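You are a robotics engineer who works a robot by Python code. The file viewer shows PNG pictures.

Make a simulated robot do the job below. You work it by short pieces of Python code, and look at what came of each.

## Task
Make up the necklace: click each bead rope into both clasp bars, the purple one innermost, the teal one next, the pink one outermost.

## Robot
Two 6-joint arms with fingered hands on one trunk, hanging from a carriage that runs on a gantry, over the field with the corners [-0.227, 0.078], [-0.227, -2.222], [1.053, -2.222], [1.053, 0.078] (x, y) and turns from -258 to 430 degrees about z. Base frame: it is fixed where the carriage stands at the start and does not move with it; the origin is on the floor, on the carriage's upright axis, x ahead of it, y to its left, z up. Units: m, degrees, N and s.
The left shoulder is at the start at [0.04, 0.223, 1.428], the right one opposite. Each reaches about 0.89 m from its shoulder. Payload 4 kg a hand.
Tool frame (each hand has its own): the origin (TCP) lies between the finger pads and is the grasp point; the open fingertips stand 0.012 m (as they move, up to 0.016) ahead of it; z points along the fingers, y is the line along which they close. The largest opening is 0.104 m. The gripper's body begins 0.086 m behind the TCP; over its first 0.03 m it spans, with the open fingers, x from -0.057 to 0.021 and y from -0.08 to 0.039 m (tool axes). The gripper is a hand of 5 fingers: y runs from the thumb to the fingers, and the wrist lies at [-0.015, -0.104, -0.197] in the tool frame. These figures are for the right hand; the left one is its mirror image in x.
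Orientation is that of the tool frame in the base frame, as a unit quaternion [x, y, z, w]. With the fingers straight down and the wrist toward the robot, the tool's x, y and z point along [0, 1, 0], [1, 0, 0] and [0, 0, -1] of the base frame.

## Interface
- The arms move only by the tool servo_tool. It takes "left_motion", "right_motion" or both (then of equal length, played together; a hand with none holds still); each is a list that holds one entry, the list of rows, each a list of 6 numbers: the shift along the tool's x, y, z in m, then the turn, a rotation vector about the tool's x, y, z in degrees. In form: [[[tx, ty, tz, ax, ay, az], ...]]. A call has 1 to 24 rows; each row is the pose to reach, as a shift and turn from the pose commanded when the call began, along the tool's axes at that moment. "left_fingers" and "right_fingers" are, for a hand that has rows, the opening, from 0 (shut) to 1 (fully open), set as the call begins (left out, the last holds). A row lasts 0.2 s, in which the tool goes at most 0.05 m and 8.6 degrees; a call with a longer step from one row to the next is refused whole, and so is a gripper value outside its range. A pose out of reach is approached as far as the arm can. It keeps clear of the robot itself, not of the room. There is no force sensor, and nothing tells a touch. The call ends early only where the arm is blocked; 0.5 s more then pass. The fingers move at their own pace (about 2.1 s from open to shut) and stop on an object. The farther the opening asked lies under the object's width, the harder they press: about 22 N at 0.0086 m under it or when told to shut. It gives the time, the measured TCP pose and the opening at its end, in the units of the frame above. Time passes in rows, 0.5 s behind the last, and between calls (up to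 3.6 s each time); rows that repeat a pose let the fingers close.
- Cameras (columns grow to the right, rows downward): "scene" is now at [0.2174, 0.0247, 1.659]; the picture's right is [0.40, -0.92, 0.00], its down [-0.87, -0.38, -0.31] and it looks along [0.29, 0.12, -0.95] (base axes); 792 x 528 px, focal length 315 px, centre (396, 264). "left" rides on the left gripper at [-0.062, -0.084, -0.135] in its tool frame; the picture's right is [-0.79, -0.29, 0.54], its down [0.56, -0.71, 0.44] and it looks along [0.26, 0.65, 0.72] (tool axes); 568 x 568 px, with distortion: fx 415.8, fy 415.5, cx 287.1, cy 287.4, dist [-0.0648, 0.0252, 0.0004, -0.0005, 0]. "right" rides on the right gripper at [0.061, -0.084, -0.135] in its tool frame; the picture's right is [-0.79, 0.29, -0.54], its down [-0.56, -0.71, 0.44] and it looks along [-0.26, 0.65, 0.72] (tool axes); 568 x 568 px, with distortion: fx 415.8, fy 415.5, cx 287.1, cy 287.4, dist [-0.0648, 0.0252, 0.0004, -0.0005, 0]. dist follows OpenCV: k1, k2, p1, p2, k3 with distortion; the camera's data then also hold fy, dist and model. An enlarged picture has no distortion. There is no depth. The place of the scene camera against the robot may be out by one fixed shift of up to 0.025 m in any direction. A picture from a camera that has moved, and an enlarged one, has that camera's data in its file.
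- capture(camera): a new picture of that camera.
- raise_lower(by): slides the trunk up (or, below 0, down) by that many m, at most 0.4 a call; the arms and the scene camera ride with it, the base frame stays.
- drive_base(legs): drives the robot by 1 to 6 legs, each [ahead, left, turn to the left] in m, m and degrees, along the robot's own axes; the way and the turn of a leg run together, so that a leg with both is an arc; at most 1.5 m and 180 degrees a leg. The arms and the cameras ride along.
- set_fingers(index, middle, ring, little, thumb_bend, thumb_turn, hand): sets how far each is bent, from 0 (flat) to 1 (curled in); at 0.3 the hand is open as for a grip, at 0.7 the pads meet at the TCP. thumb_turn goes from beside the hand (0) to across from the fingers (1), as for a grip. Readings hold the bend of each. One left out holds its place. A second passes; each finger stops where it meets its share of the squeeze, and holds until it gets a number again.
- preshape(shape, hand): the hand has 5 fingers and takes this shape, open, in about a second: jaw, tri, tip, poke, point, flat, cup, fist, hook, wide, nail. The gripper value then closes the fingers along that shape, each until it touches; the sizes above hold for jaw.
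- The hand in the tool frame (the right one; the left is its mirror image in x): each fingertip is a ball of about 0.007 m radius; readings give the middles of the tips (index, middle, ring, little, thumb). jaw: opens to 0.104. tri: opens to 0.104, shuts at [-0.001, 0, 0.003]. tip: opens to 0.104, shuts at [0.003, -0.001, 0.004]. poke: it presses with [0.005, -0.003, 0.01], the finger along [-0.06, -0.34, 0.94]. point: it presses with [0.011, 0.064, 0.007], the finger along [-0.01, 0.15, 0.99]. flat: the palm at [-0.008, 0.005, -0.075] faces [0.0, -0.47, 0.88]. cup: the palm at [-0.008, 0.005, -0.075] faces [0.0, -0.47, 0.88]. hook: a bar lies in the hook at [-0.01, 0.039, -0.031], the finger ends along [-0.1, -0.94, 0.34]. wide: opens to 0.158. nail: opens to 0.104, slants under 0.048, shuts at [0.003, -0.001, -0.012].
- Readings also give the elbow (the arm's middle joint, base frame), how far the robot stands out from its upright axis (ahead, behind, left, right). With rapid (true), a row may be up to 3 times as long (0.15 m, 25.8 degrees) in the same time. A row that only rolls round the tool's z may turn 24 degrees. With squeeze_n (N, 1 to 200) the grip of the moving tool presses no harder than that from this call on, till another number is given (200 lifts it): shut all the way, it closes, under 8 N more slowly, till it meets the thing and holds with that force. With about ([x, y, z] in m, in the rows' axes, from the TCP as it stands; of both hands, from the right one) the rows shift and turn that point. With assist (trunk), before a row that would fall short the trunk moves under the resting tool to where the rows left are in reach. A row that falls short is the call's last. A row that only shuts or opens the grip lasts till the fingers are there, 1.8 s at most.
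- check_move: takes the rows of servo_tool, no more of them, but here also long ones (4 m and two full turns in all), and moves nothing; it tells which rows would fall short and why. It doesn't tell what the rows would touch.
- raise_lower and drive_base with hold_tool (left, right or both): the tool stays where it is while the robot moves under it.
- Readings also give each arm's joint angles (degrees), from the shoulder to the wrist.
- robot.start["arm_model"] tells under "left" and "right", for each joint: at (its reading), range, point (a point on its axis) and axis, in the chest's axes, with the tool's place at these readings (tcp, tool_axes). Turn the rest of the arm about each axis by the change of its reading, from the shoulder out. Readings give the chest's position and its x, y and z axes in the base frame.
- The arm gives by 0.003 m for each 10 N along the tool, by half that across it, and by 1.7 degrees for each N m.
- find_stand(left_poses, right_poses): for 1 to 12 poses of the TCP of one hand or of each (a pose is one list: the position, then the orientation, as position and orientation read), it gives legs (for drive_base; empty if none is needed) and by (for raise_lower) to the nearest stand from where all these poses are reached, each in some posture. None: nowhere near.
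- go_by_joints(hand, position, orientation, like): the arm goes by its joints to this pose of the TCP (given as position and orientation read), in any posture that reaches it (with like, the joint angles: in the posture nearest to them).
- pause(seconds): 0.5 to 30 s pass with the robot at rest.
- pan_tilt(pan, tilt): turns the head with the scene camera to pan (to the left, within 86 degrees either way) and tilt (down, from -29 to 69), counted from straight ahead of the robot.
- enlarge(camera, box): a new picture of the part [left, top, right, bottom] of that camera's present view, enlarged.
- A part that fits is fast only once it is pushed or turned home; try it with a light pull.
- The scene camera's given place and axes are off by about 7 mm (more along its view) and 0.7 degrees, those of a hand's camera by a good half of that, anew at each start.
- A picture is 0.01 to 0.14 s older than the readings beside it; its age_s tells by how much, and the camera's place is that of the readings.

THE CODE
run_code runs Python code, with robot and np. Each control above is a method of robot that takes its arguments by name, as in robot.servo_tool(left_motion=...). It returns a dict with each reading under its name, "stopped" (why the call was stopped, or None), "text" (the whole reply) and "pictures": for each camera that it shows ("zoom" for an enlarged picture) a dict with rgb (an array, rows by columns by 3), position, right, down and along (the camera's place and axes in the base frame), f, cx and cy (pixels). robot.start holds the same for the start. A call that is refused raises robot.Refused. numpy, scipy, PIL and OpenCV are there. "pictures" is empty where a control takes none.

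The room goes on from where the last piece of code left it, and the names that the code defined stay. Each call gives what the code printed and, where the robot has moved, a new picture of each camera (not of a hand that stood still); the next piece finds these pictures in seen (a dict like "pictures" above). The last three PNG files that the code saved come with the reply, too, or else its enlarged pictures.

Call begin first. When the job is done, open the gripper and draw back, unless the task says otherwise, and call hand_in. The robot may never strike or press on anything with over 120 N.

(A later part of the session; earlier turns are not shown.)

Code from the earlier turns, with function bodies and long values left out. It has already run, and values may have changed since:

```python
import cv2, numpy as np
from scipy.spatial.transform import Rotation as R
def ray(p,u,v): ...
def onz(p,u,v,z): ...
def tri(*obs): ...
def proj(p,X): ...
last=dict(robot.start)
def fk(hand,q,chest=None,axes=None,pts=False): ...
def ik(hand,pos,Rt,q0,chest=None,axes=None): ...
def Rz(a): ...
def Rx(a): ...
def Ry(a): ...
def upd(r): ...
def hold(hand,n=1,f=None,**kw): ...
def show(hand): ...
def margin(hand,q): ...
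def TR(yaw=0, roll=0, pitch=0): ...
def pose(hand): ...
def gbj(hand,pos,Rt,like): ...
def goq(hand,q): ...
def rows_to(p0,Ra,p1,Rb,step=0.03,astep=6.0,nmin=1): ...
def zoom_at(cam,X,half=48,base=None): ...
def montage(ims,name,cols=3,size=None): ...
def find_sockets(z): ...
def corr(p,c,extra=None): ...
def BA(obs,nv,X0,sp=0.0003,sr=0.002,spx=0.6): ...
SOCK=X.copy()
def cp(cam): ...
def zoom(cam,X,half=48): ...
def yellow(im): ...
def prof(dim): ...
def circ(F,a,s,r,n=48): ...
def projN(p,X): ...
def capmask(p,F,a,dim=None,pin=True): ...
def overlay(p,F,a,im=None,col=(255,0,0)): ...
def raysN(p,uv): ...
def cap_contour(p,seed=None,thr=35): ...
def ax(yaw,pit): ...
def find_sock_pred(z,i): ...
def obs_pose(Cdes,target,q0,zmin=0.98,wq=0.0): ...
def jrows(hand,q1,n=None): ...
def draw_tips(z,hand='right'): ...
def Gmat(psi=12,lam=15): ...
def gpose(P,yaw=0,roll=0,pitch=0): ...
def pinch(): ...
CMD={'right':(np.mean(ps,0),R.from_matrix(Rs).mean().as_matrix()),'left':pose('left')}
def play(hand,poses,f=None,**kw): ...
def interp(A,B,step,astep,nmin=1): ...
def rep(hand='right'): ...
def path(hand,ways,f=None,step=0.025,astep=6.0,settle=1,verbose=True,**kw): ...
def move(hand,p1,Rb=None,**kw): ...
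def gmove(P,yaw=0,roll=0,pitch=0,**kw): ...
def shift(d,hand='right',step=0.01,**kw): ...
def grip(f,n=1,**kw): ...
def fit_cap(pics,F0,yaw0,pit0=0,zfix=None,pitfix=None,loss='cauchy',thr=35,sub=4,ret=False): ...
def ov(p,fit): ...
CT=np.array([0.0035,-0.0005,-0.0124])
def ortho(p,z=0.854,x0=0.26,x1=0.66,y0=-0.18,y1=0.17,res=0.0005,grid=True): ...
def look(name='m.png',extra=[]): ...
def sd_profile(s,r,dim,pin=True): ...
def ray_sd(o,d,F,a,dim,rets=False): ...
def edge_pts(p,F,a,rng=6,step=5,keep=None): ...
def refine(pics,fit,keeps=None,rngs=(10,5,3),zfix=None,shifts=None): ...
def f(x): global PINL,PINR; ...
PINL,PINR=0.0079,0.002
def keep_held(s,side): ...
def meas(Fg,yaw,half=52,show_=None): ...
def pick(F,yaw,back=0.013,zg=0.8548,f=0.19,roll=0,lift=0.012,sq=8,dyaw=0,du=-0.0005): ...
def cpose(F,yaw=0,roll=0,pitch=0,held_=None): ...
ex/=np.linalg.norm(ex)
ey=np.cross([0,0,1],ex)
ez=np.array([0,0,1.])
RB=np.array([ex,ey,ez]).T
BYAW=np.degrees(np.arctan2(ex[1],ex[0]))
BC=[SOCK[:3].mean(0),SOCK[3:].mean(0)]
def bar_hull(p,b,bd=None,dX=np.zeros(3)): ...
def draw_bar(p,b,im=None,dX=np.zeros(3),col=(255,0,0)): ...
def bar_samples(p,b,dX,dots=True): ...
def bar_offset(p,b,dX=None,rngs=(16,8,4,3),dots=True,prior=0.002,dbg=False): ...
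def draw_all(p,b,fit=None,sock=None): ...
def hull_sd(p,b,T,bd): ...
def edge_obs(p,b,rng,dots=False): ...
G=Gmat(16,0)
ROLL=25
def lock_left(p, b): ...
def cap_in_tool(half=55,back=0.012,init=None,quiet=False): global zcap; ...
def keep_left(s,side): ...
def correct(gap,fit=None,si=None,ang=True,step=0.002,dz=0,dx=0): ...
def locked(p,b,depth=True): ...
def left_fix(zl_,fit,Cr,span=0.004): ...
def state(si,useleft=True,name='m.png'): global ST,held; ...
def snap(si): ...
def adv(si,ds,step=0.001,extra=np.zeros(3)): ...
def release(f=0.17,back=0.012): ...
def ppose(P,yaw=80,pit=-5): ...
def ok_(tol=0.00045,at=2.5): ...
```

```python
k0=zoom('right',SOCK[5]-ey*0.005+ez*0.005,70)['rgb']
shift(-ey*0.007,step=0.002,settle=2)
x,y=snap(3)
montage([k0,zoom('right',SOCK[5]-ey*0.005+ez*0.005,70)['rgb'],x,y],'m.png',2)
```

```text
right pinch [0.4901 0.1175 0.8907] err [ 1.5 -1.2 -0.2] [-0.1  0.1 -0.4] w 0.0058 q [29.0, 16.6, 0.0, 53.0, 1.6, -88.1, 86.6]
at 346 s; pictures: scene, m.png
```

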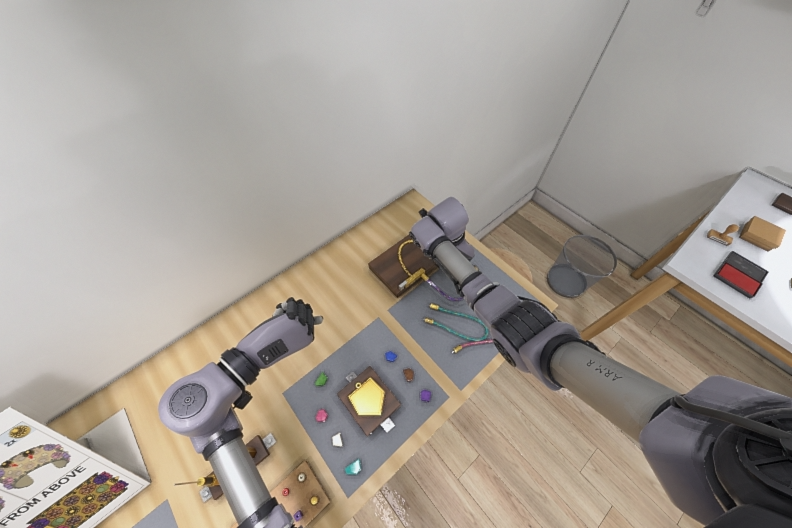

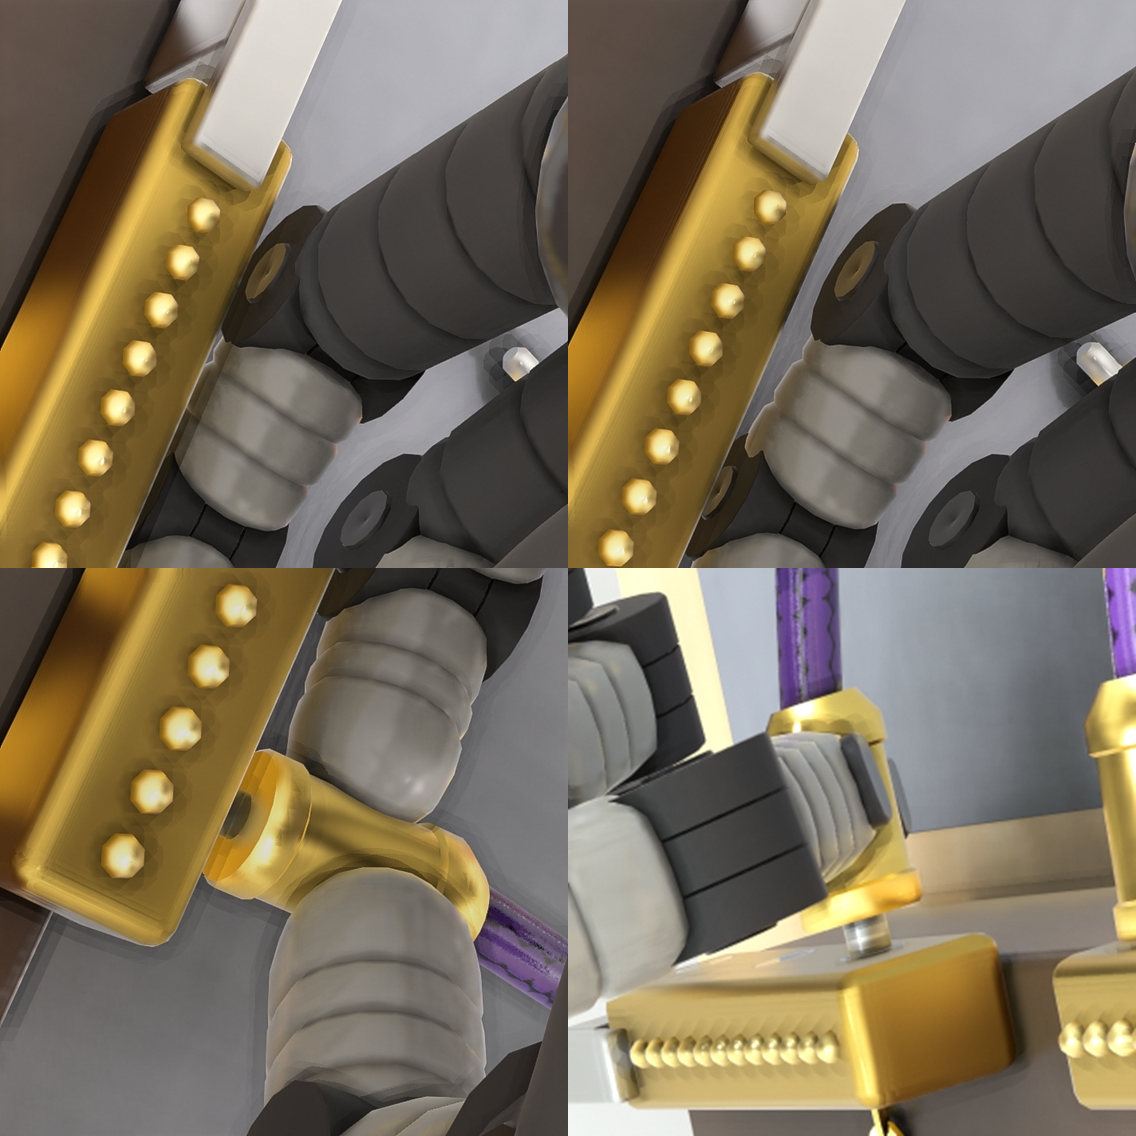

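```python
def rot_about_pinch(dR,n=6,**kw):
    p,Rt=CMD['right'];Pc=p+Rt@(CT+G@np.array([0.0,0.0,0.001]))
    rv=R.from_matrix(dR).as_rotvec();P=[]
    for k in range(1,n+1):
        Q=R.from_rotvec(rv*k/n).as_matrix();P.append((Pc+Q@(p-Pc),Q@Rt))
    play('right',P+[P[-1]]*2,**kw);rep()
Gw=CMD['right'][1]@G
dR=(R.from_rotvec(Gw[:,2]*np.radians(8))*R.from_rotvec(Gw[:,1]*np.radians(6))).as_matrix()
PIP=CMD['right'][1]@np.array([0.008,0.045,-0.03]);print('PIP moves',(dR@PIP-PIP)*1000)
grip(0.0,3,squeeze_n=6)
rot_about_pinch(dR,8)
grip(0.0,5,squeeze_n=15)
x,y=snap(3)
montage([zoom('right',SOCK[5]-ey*0.005+ez*0.005,70)['rgb'],x,y],'m.png',3)
```

```text
PIP moves [-0.2834 -9.5027 -0.1483]
right pinch [0.4898 0.1173 0.8905] err [ 1.2 -1.4 -0.4] [-0.1  0.1 -0.4] w 0.0067 q [29.0, 16.6, 0.0, 53.0, 1.6, -88.1, 86.6]
  tips [[7.4, 9.0, -12.6], [0.9, -10.8, -12.9]]
right pinch [0.4888 0.1173 0.8894] err [ 0.2 -1.2 -1.5] [-0.   0.1 -0.5] w 0.0067 q [27.6, 16.9, 0.0, 55.3, 3.5, -89.1, 96.7]
right pinch [0.4892 0.1173 0.8893] err [ 0.6 -1.2 -1.6] [-0.1  0.  -0.5] w 0.0058 q [27.7, 16.9, 0.0, 55.2, 3.5, -89.1, 96.7]
  tips [[7.4, 9.0, -12.6], [2.3, -10.3, -13.1]]
at 351 s; pictures: scene, right, m.png
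```

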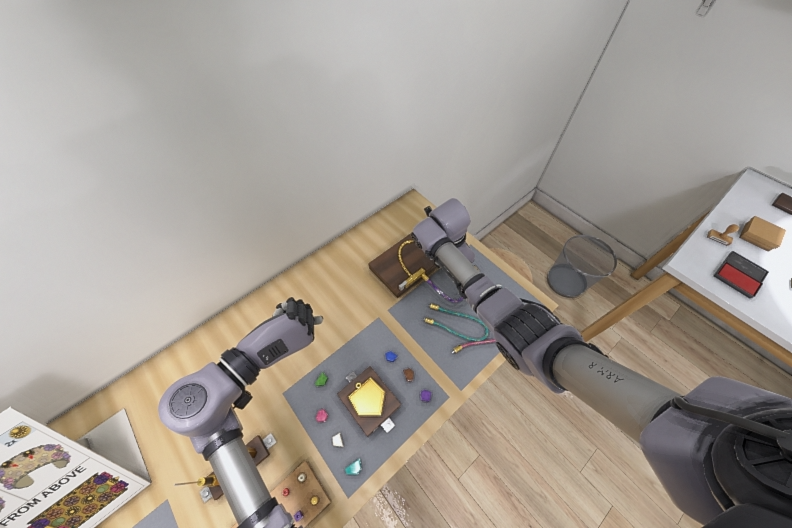

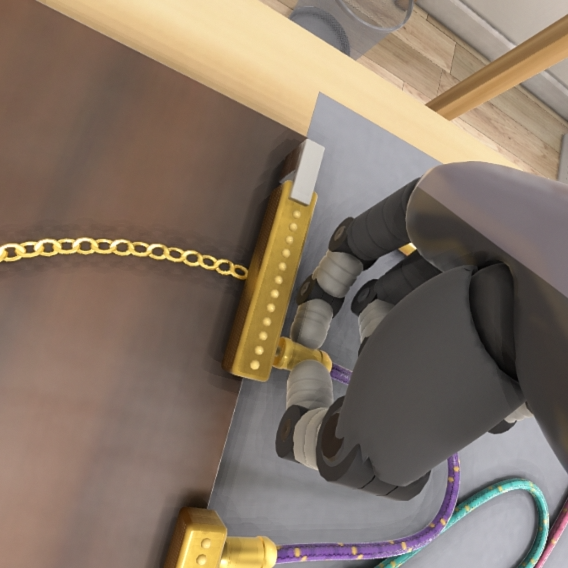

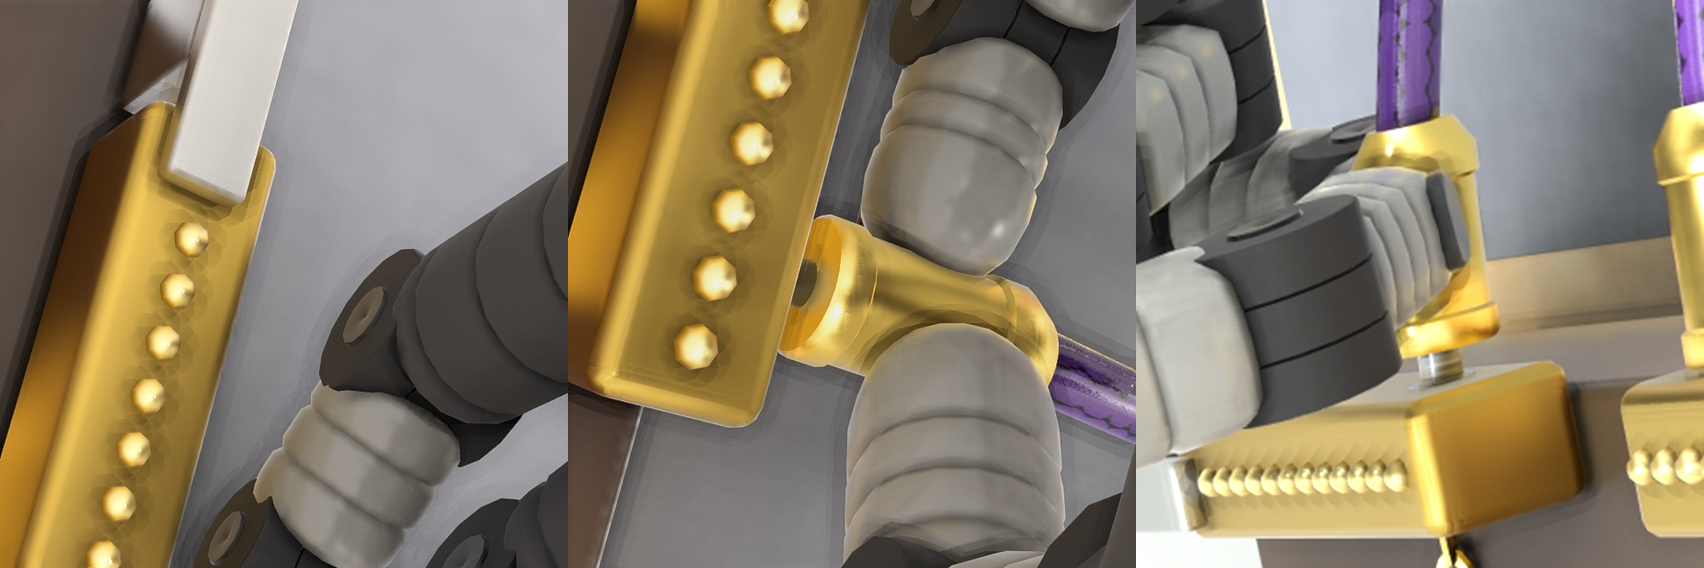

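```python
adv(3,[0.005,0.0025],step=0.0012,extra=ez*0.0008)
```

```text
right pinch [0.4898 0.1207 0.8898] err [ 1.1 -2.9 -1.9] [-0.4  0.1 -0.4] w 0.0054 q [28.8, 16.7, 0.0, 53.4, 3.2, -88.7, 96.5]
right pinch [0.4895 0.122  0.8901] err [ 0.8 -4.1 -1.6] [-0.4  0.1 -0.4] w 0.0053 q [29.4, 16.7, 0.0, 52.6, 3.1, -88.3, 96.4]
at 353 s; pictures: scene, right, m.png
```

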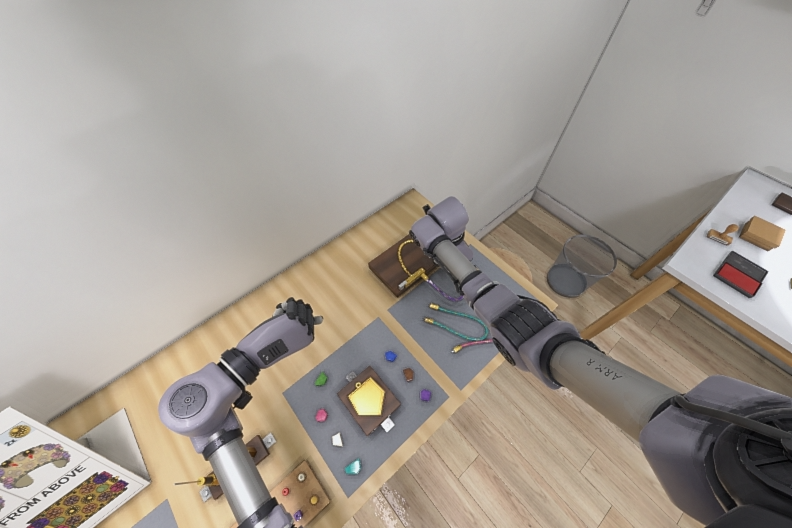

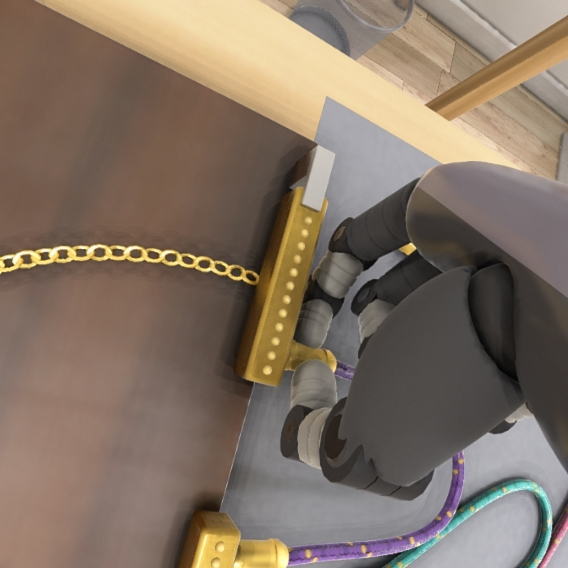

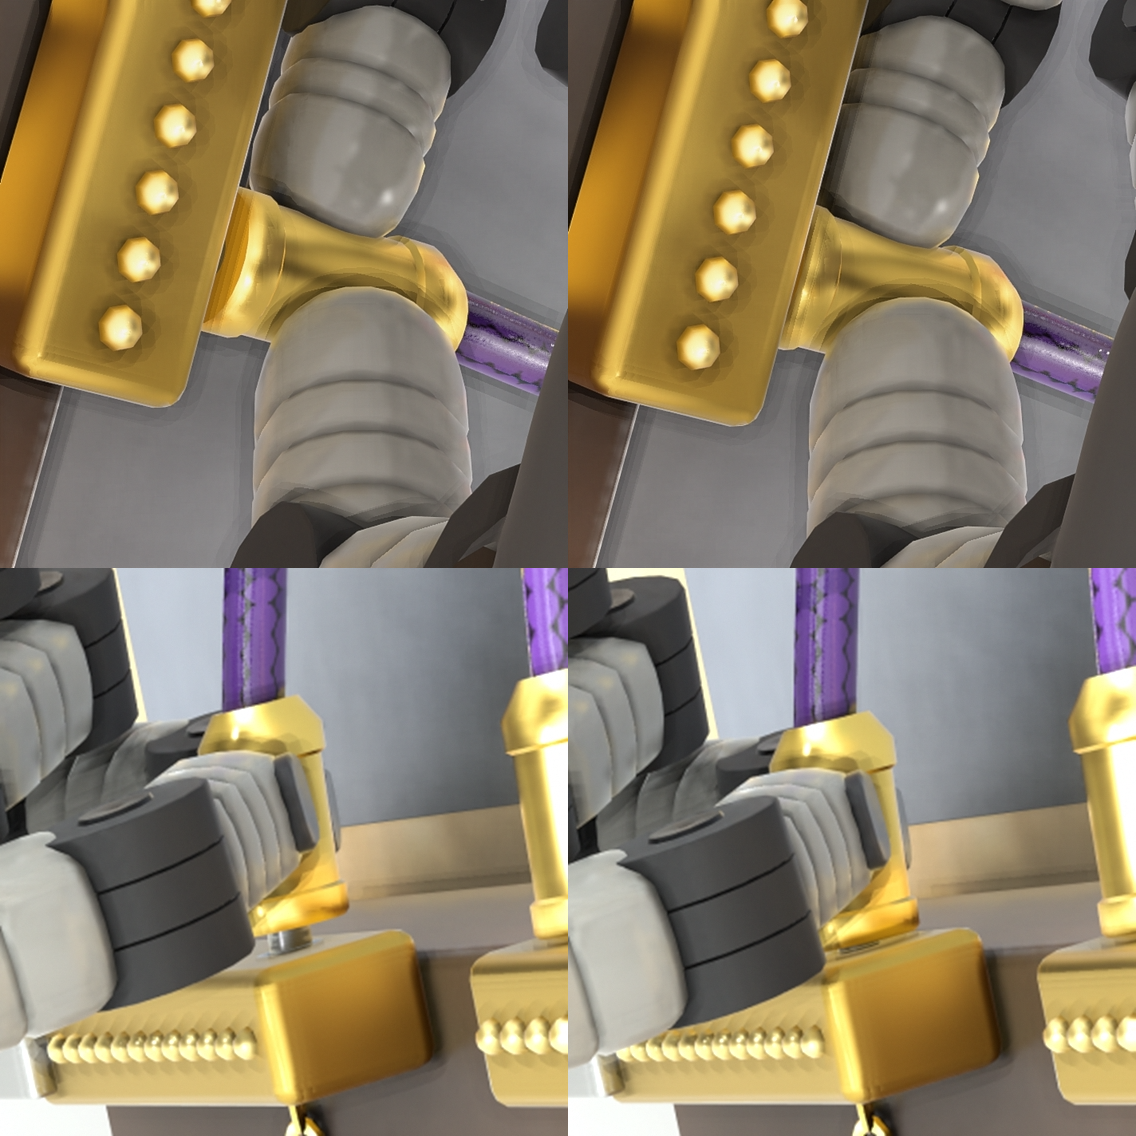

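```python
adv(3,[0.0015,-0.006,-0.0025],step=0.0012)
```

```text
right pinch [0.4896 0.1224 0.8898] err [ 0.9 -5.2 -1.9] [-0.4  0.2 -0.4] w 0.0051 q [29.6, 16.6, 0.0, 52.2, 3.0, -88.2, 96.4]
right pinch [0.4887 0.1213 0.8905] err [ 0.  -0.2 -1.2] [-0.1  0.2 -0.5] w 0.0057 q [28.7, 16.7, 0.0, 53.8, 3.2, -88.7, 96.5]
right pinch [0.4899 0.1205 0.8914] err [ 1.2  1.5 -0.3] [ 0.   0.2 -0.2] w 0.0057 q [28.0, 16.9, 0.0, 54.9, 3.4, -89.1, 96.5]
at 357 s; pictures: scene, m.png
```

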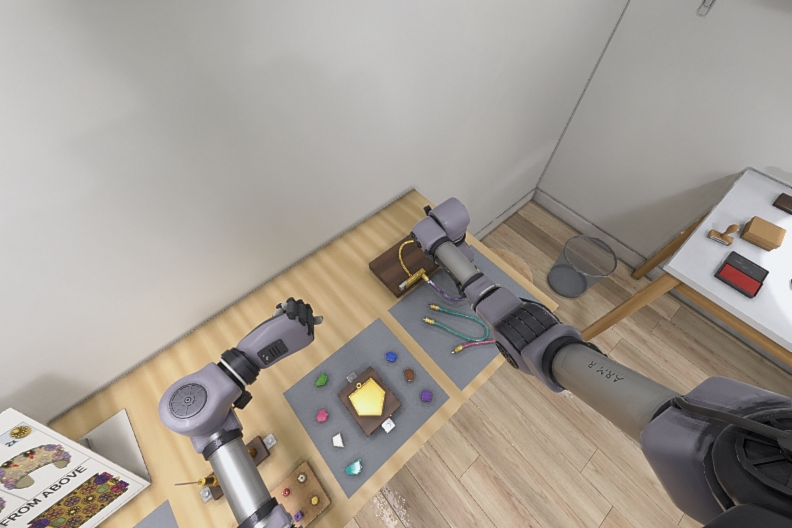

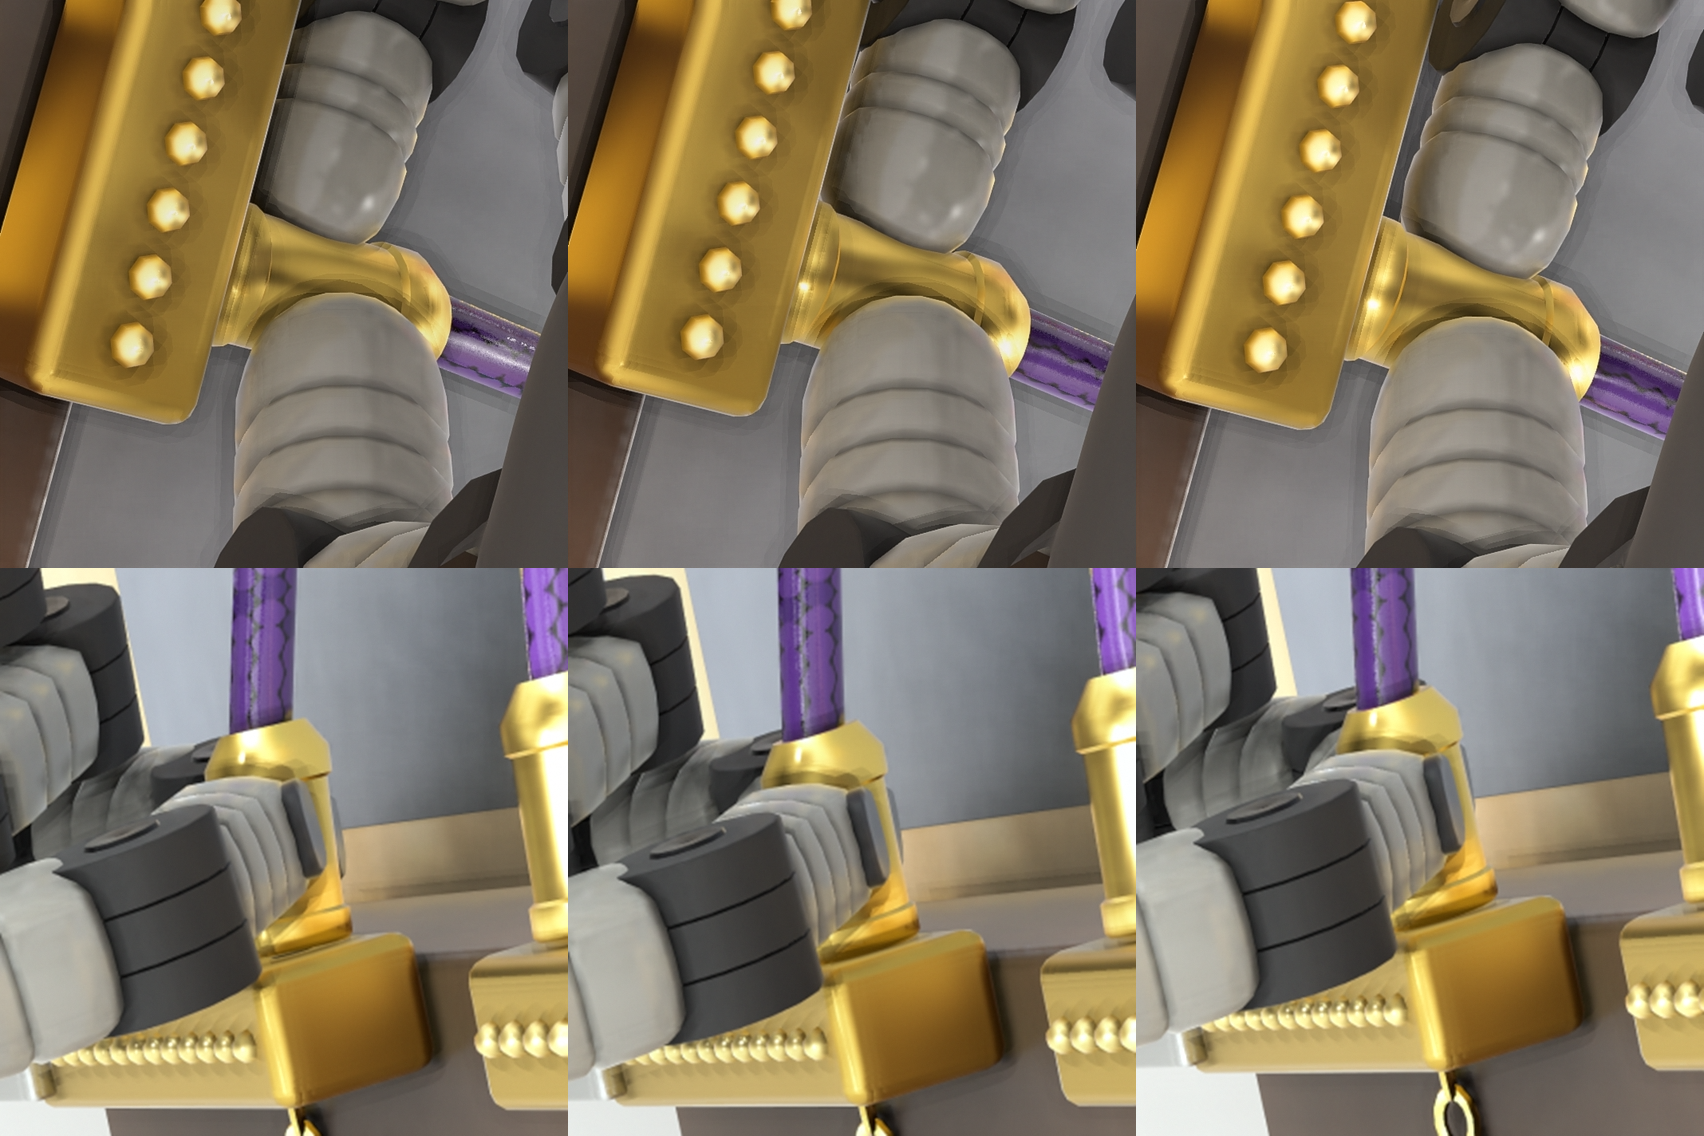

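```python
release()
gmove((0.62,-0.03,0.98),50)
look(extra=[])
zl_=zoom('left',(BC[0]+BC[1])/2-ey*0.01,40);montage([zl_],'c.png',1)
```

```text
right pinch [0.4917 0.1203 0.8919] err [ 3.  -0.2  0.2] [-0.   0.3 -0.5] w 0.0177 q [28.3, 16.9, 0.0, 54.4, 3.4, -88.9, 96.5]
  tips [[6.9, 15.2, -11.5], [0.4, -17.5, -13.0]]
right pinch [0.5027 0.0887 0.9577] err [ 1.5  0.1 -1.2] [-0.   0.3 -0.5] w 0.0177 q [20.6, 22.7, 0.0, 76.7, 9.9, -103.8, 98.2]
right pinch [ 0.6196 -0.0303  0.9791] err [-0.5 -0.4 -0.9] [-0.1  0.1 -0.3] w 0.0177 q [-26.6, 55.9, 0.0, 104.0, 12.1, -62.4, 83.8]
at 366 s; pictures: scene, right, m.png, c.png
```

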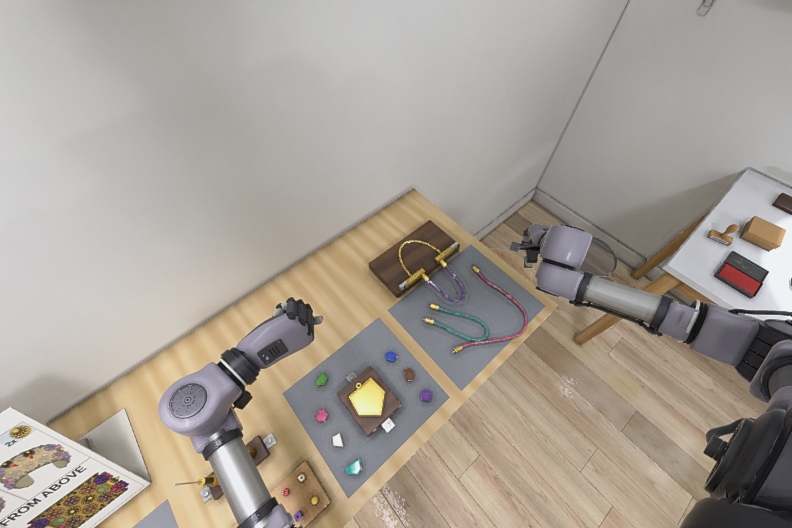

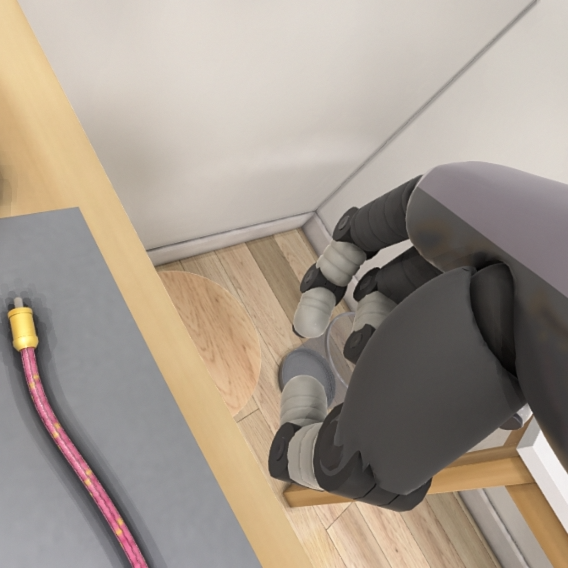

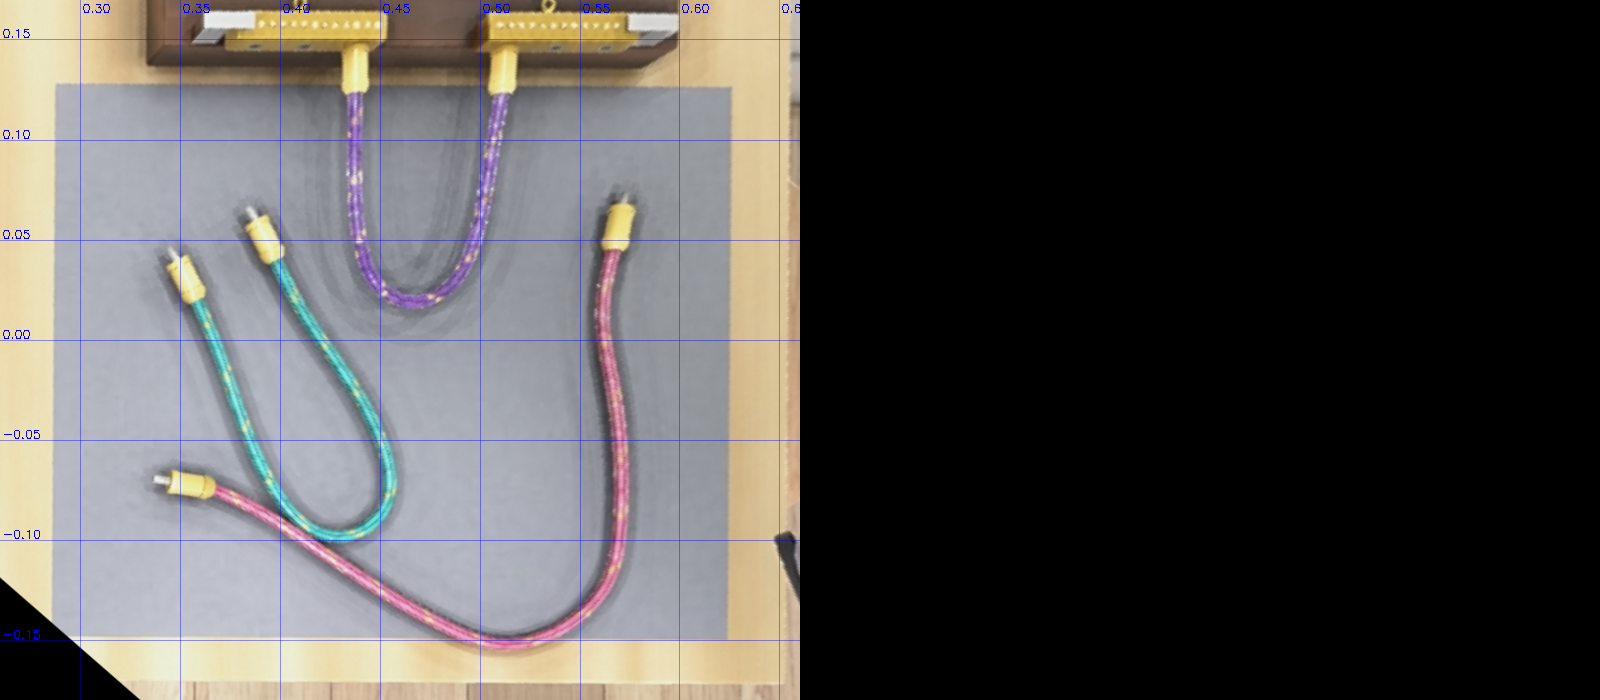

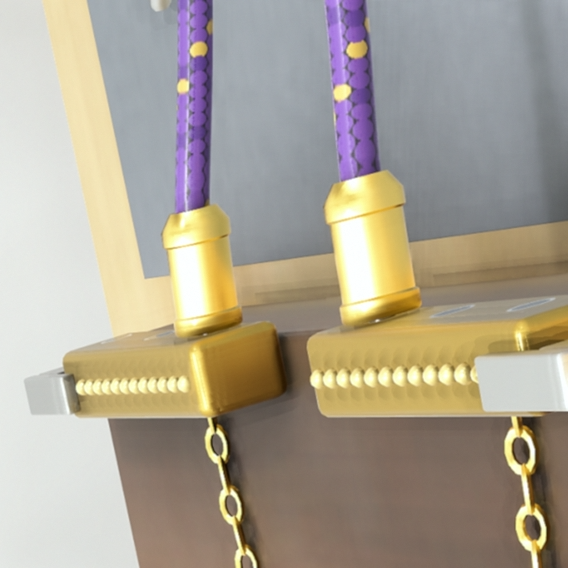

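```python
gmove((0.42,0.0,0.96),30,f=0.17)
gmove((0.368,0.005,0.915),22)
ims=[];teR=meas((0.381,0.061),22,show_=ims);teL=meas((0.342,0.040),22,show_=ims)
a=ax(np.radians(teL[1]),0);u=np.cross(a,[0,0,1]);P=teL[0]-a*0.013;aR=ax(np.radians(teR[1]),0)
for s_ in (0,-0.019,-0.022): X=teR[0]+aR*s_-P;print(s_,'a',X@a,'u',X@u)
montage(ims,'m.png',2)
```

```text
right pinch [ 0.4201 -0.0009  0.9611] err [ 0.1 -0.9  1.1] [-0.2  0.3 -0. ] w 0.0177 q [-4.2, 4.0, 0.0, 104.7, -31.5, -90.7, 73.2]
right pinch [0.369  0.006  0.9151] err [0.9 1.  0.1] [-0.1  0.1 -0.1] w 0.0177 q [-1.8, -5.6, 0.0, 93.4, -42.2, -87.5, 83.6]
cap (array([0.3822, 0.0579, 0.8562]), 26.803526899324794, -0.7002434380869613, 0.22)
cap (array([0.343 , 0.0379, 0.8562]), 26.63239629269417, -0.784942844077441, 0.31)
0 a 0.013271766896785397 u 0.043987682405565
-0.019 a -0.0057281483544458535 u 0.04404443137938544
-0.022 a -0.008728134973061323 u 0.04405339174367289
at 369 s; pictures: scene, right, m.png
```

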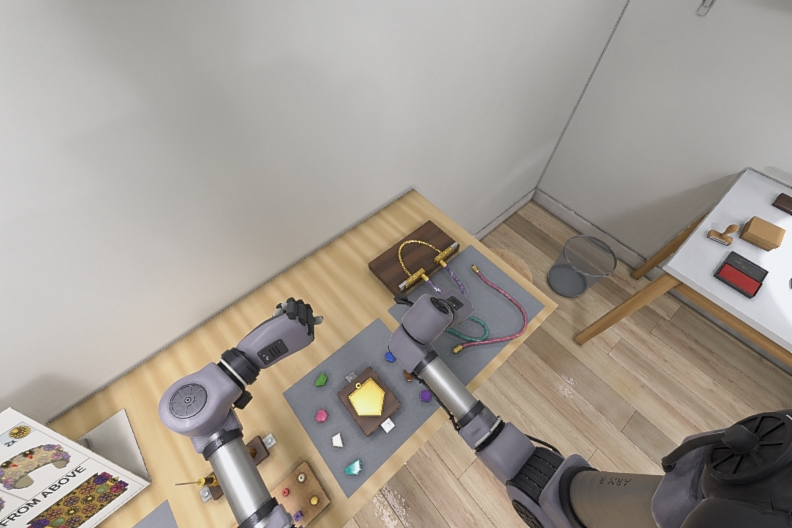

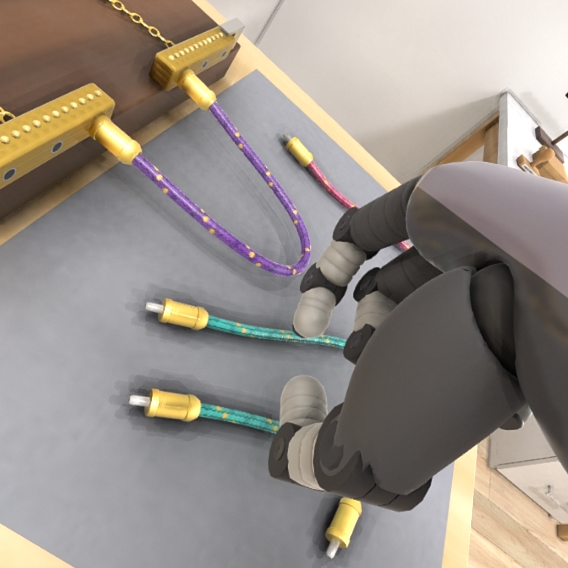

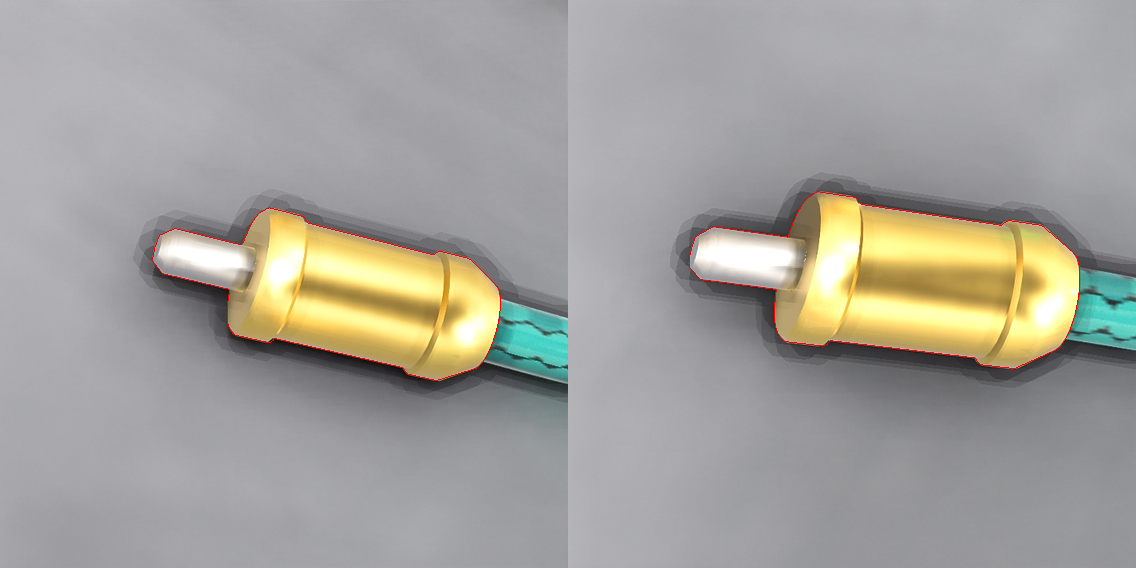

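```python
def chk(poses):
    P=[];A=CMD['right']
    for B in poses: P+=interp(A,B,0.1,25);A=B
    p0,Ra=CMD['right']
    rows=[[float(a) for a in np.r_[Ra.T@(p-p0),R.from_matrix(Ra.T@Rt).as_rotvec(degrees=True)]] for p,Rt in P]
    print(len(rows),robot.check_move(right_motion=[rows])['text'].split('\n')[0],ik('right',*poses[-1],last['right_joint angles']))
chk([gpose((0.349,0.026,0.855),27)])
chk([gpose((0.349,0.026,0.855),27),gpose((0.305,0.015,0.857),45)])
chk([gpose(SOCK[1]-ey*0.008,0,-15)])
chk([gpose(SOCK[0]-ey*0.008,0,-15)])
chk([gpose(SOCK[4]-ey*0.008,0,35)])
chk([gpose(SOCK[5]-ey*0.008,0,35)])
```

```text
1 every row is in reach (array([  0.3,  -7. ,   0. ,  79.4, -44.7, -75.8,  88.2]), 0.0)
2 every row is in reach (array([ -6.4, -11.8,   0. ,  86.1, -47.6, -64.9,  72.8]), 0.0)
2 every row is in reach (array([ 29.2,  -4.7,   0. ,  37.9, -53.4, -87.6, 122.7]), 0.0)
2 every row is in reach (array([ 29.4,  -7. ,   0. ,  37.3, -54.8, -88.8, 124.1]), 0.0)
2 every row is in reach (array([ 40.5,  20.7,   0. ,  32.3,  12.3, -84.1,  85.4]), 0.0)
3 right hand would fall short: row 3 (row 3: the arm is stretched; short by 0.004 m and 1.0 degrees; the last pose is in reach with the trunk moved by -0.1 m; with assist the robot looks for a place from which the rows are in reach) (array([ 50.2,  22. ,   0. ,  13.1,  10.3, -74.4,  80.9]), 0.0065)
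at 369 s; pictures: scene
```

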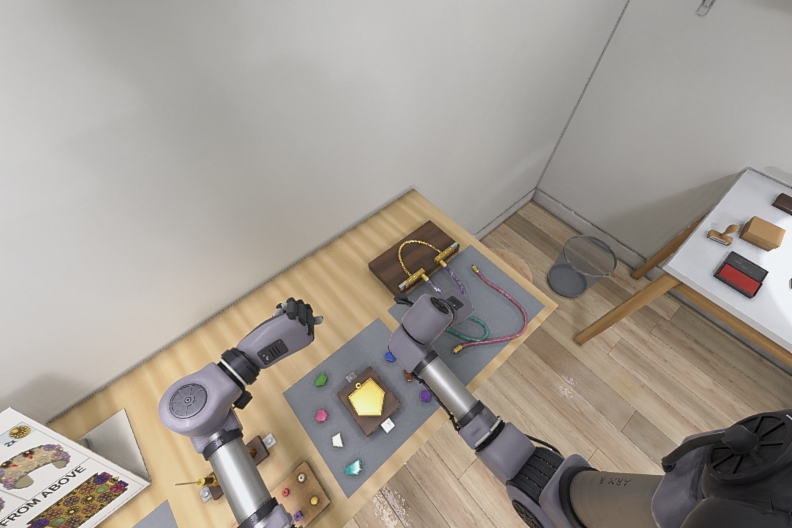

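```python
ims=pick(teL[0],teL[1],f=0.18,sq=8)
im,fit,held=cap_in_tool();montage(ims+[im],'c.png',2,400)
if last['right_width']>0.003:
    path('right',[gpose((0.325,0.018,0.868),40),gpose((0.305,0.002,0.868),55),gpose((0.305,0.002,0.857),55)],step=0.006,astep=3)
    grip(0.2,5)
    shift((0,0,0.06),step=0.012)
    gmove((0.40,0.02,0.915),25)
    look(extra=[cp('right')])
```

```text
right pinch [0.3505 0.0276 0.857 ] err [2.  1.6 2.2] [ 0.3  0.2 -0.5] w 0.0185 q [0.6, -6.7, 0.0, 79.5, -44.3, -76.3, 88.8]
right pinch [0.3508 0.0268 0.8556] err [2.2 0.8 0.8] [ 0.4  0.3 -0.5] w 0.0095 q [0.6, -6.7, 0.0, 79.3, -44.2, -76.3, 88.8]
  tips [[7.3, 8.7, -12.4], [1.3, -13.0, -14.0]]
right pinch [0.3502 0.0268 0.865 ] err [ 1.7  0.8 -1.8] [ 0.1  0.2 -0.5] w 0.0065 q [0.4, -6.9, 0.0, 81.5, -44.1, -77.8, 87.3]
  tips [[6.9, 7.5, -12.0], [0.1, -12.4, -14.2]]
cap in grasp (a,u,down) [13.62 -2.82  0.38] yaw 3.9 pitch up 1.5 res 0.21 104 world [0.3417 0.0378 0.8647] [30.   1.7]
right pinch [0.3051 0.0023 0.8561] err [ 0.   0.3 -0.9] [-0.1  0.2 -0.3] w 0.0065 q [-10.4, -10.7, 0.0, 90.7, -43.3, -59.5, 62.5]
right pinch [0.3052 0.0025 0.8563] err [ 0.1  0.5 -0.7] [-0.1  0.2 -0.3] w 0.0192 q [-10.4, -10.6, 0.0, 90.8, -43.2, -59.5, 62.6]
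  tips [[6.9, 16.3, -12.0], [-0.2, -18.0, -13.3]]
!! clock: 382.9
left_position: [0.1053, 0.1535, 1.1136]
left_orientation: [0.708, 0.399, 0.546, -0.202]
left_width: 0.0001
left_shape: fist
left_bend: [0.95, 1.0, 1.0, 1.0, 0.99, 0.78]
left_fingertips: [[-0.0061, -0.0143, -0.0488], [0.0093, -0.0076, -0.0582], [0.0266, -0.0101, -0.062], [0.0416, -0.0114, -0.067], [-0.0224, 0.031, -0.0303]]
left_joint angles: [16.4, -11.2, 0.0, 79.1, -112.1, 76.2, 27.0]
left_elbow: [-0.1264, -0.2238, 1.1147]
right_position: [0.3077, 0.001, 0.8687]
right_orientation: [0.433, 0.901, -0.001, -0.001]
right_width: 0.0216
right_shape: nail
right_bend: [0.72, 0.93, 0.95, 
right pinch [0.3052 0.0034 0.8811] err [0. 0. 0.] [0. 0. 0.] w 0.0216 q [-10.6, -11.5, 0.0, 95.4, -42.3, -62.7, 59.0]
right pinch [0.4024 0.0177 0.914 ] err [ 2.4 -2.2 -1. ] [0.2 0.1 0.1] w 0.0217 q [-0.8, -0.1, 0.0, 92.4, -36.5, -85.5, 81.6]
at 384 s; pictures: scene, right, c.png, m.png
```

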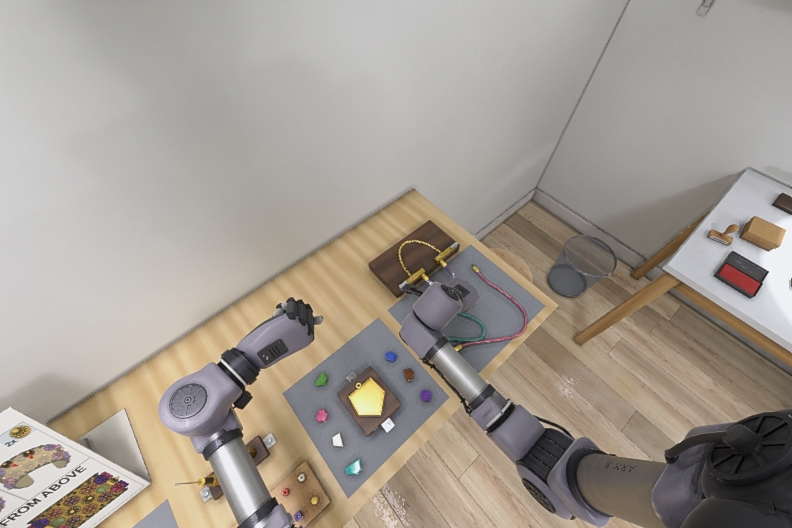

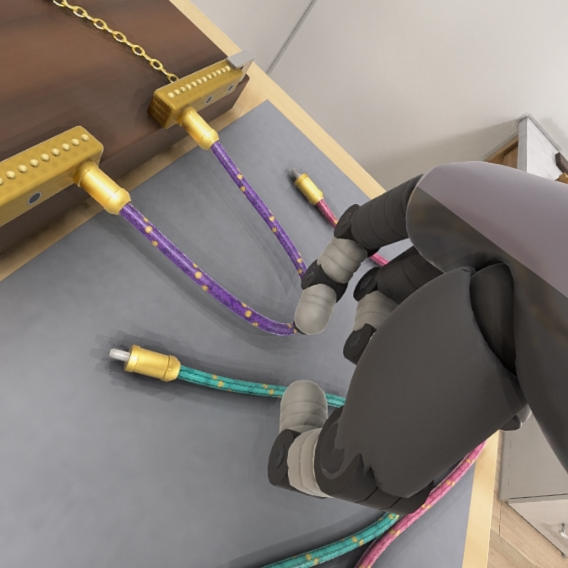

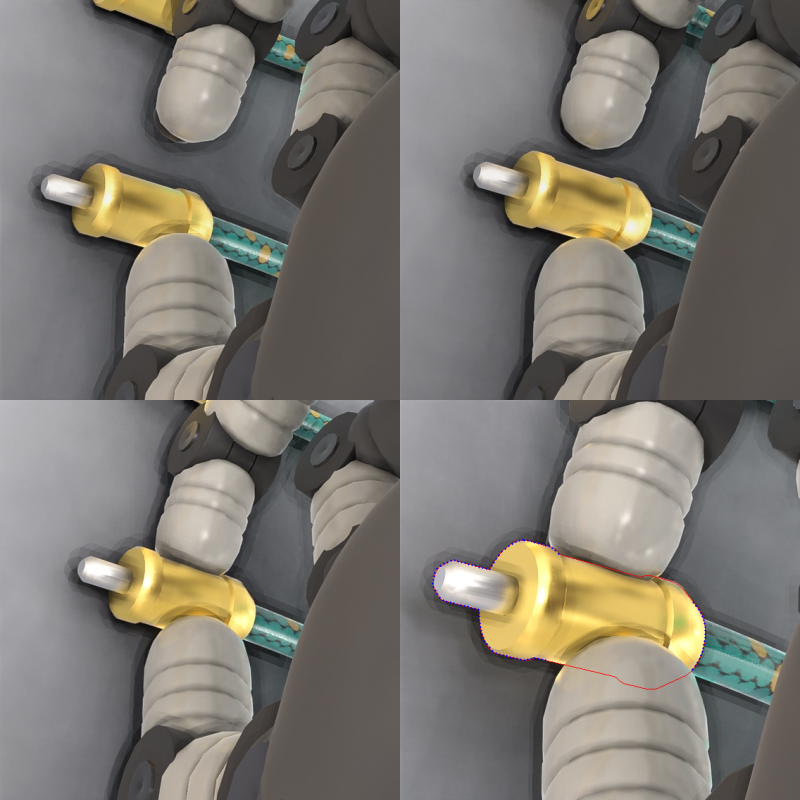

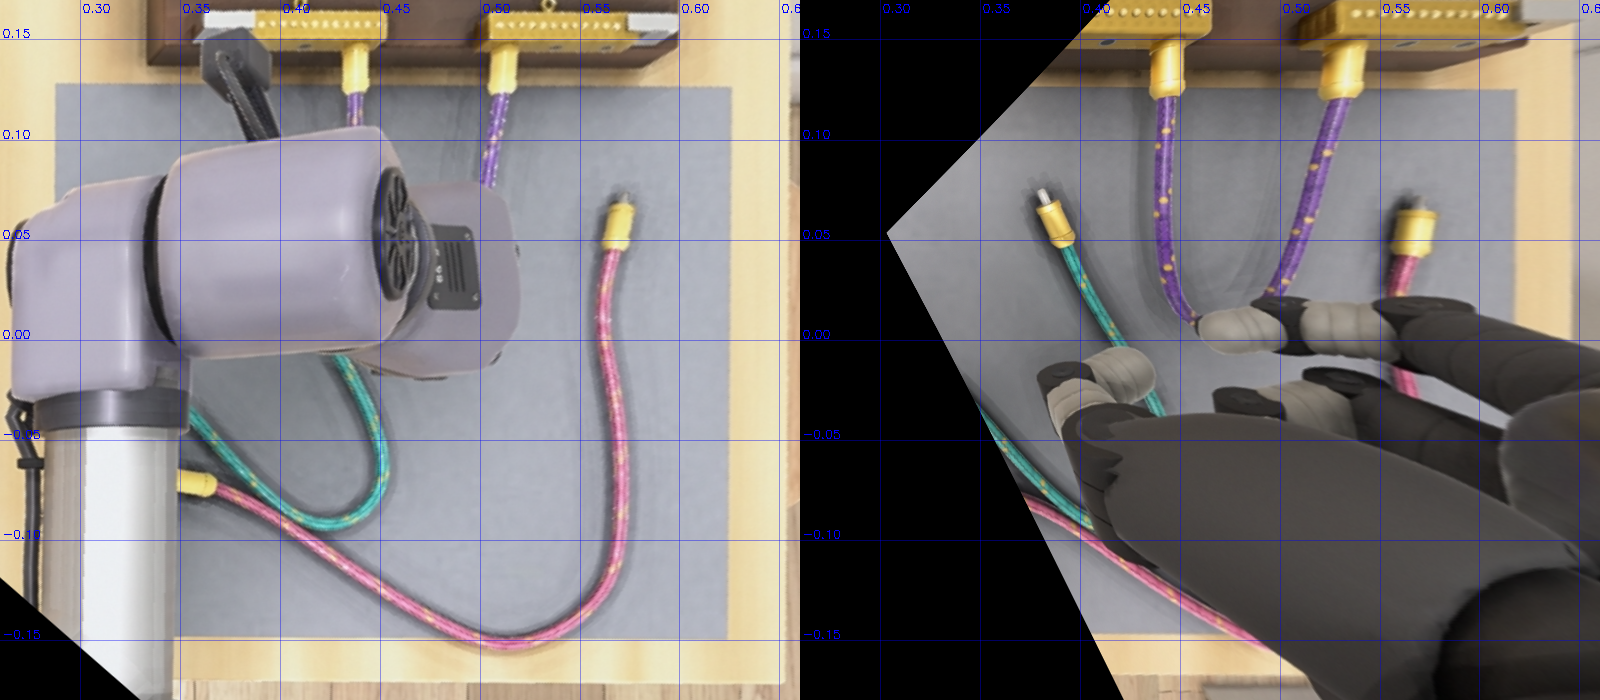

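```python
def play(hand,poses,f=None,**kw):
    r=None
    for i in range(0,len(poses),24):
        p0,Ra=CMD[hand];ch=poses[i:i+24]
        rows=[[float(a) for a in np.r_[Ra.T@(p-p0),R.from_matrix(Ra.T@Rt).as_rotvec(degrees=True)]] for p,Rt in ch]
        a={hand+'_motion':[rows]}
        if f is not None and i==0: a[hand+'_fingers']=f
        r=upd(robot.servo_tool(**a,**kw))
        p,Rt=pose(hand)
        if r['stopped'] or 'short' in r['text'] or np.linalg.norm(p-ch[-1][0])>0.012:
            CMD[hand]=(p,Rt);raise RuntimeError('move ended early: '+str(r['stopped'])+' | '+r['text'][-400:])
        CMD[hand]=ch[-1]
    return r
def resync():
    ps=[];Rs=[];CMD['right']=pose('right')
    for k in range(4):
        shift((0,0,0.002*(-1)**k),verbose=False);p,Rt=pose('right');ps.append(p-np.array([0,0,0.002*(k%2==0)]));Rs.append(Rt)
    CMD['right']=(np.mean(ps,0),R.from_matrix(Rs).mean().as_matrix());CMD['left']=pose('left')
gmove((0.42,-0.03,0.96),25)
r=upd(robot.drive_base(legs=[[0.045,0,0]]));print(r['robot x, y, heading'],r['left_position'],r['right_position'])
resync()
zl_=zoom('left',(BC[0]+BC[1])/2-ey*0.01,48);print(zl_['position']);zk=lock_left(zl_,1);print(zk['dX']*1000)
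montage([draw_bar(zk,0,draw_bar(zk,1))],'m.png',1)
```

```text
right pinch [ 0.4207 -0.0308  0.9586] err [ 0.7 -0.7 -1.4] [0.2 0.1 0.2] w 0.0217 q [-8.3, 4.0, 0.0, 108.2, -32.5, -92.8, 77.6]
[0.027, -0.3464, 89.7] [0.1052, 0.1987, 1.1134] [0.4216, 0.0105, 0.9469]
[-0.0514  0.136   1.0898]
[ 0.1564 -1.3252  0.4535]
at 389 s; pictures: scene, right, left, m.png
```

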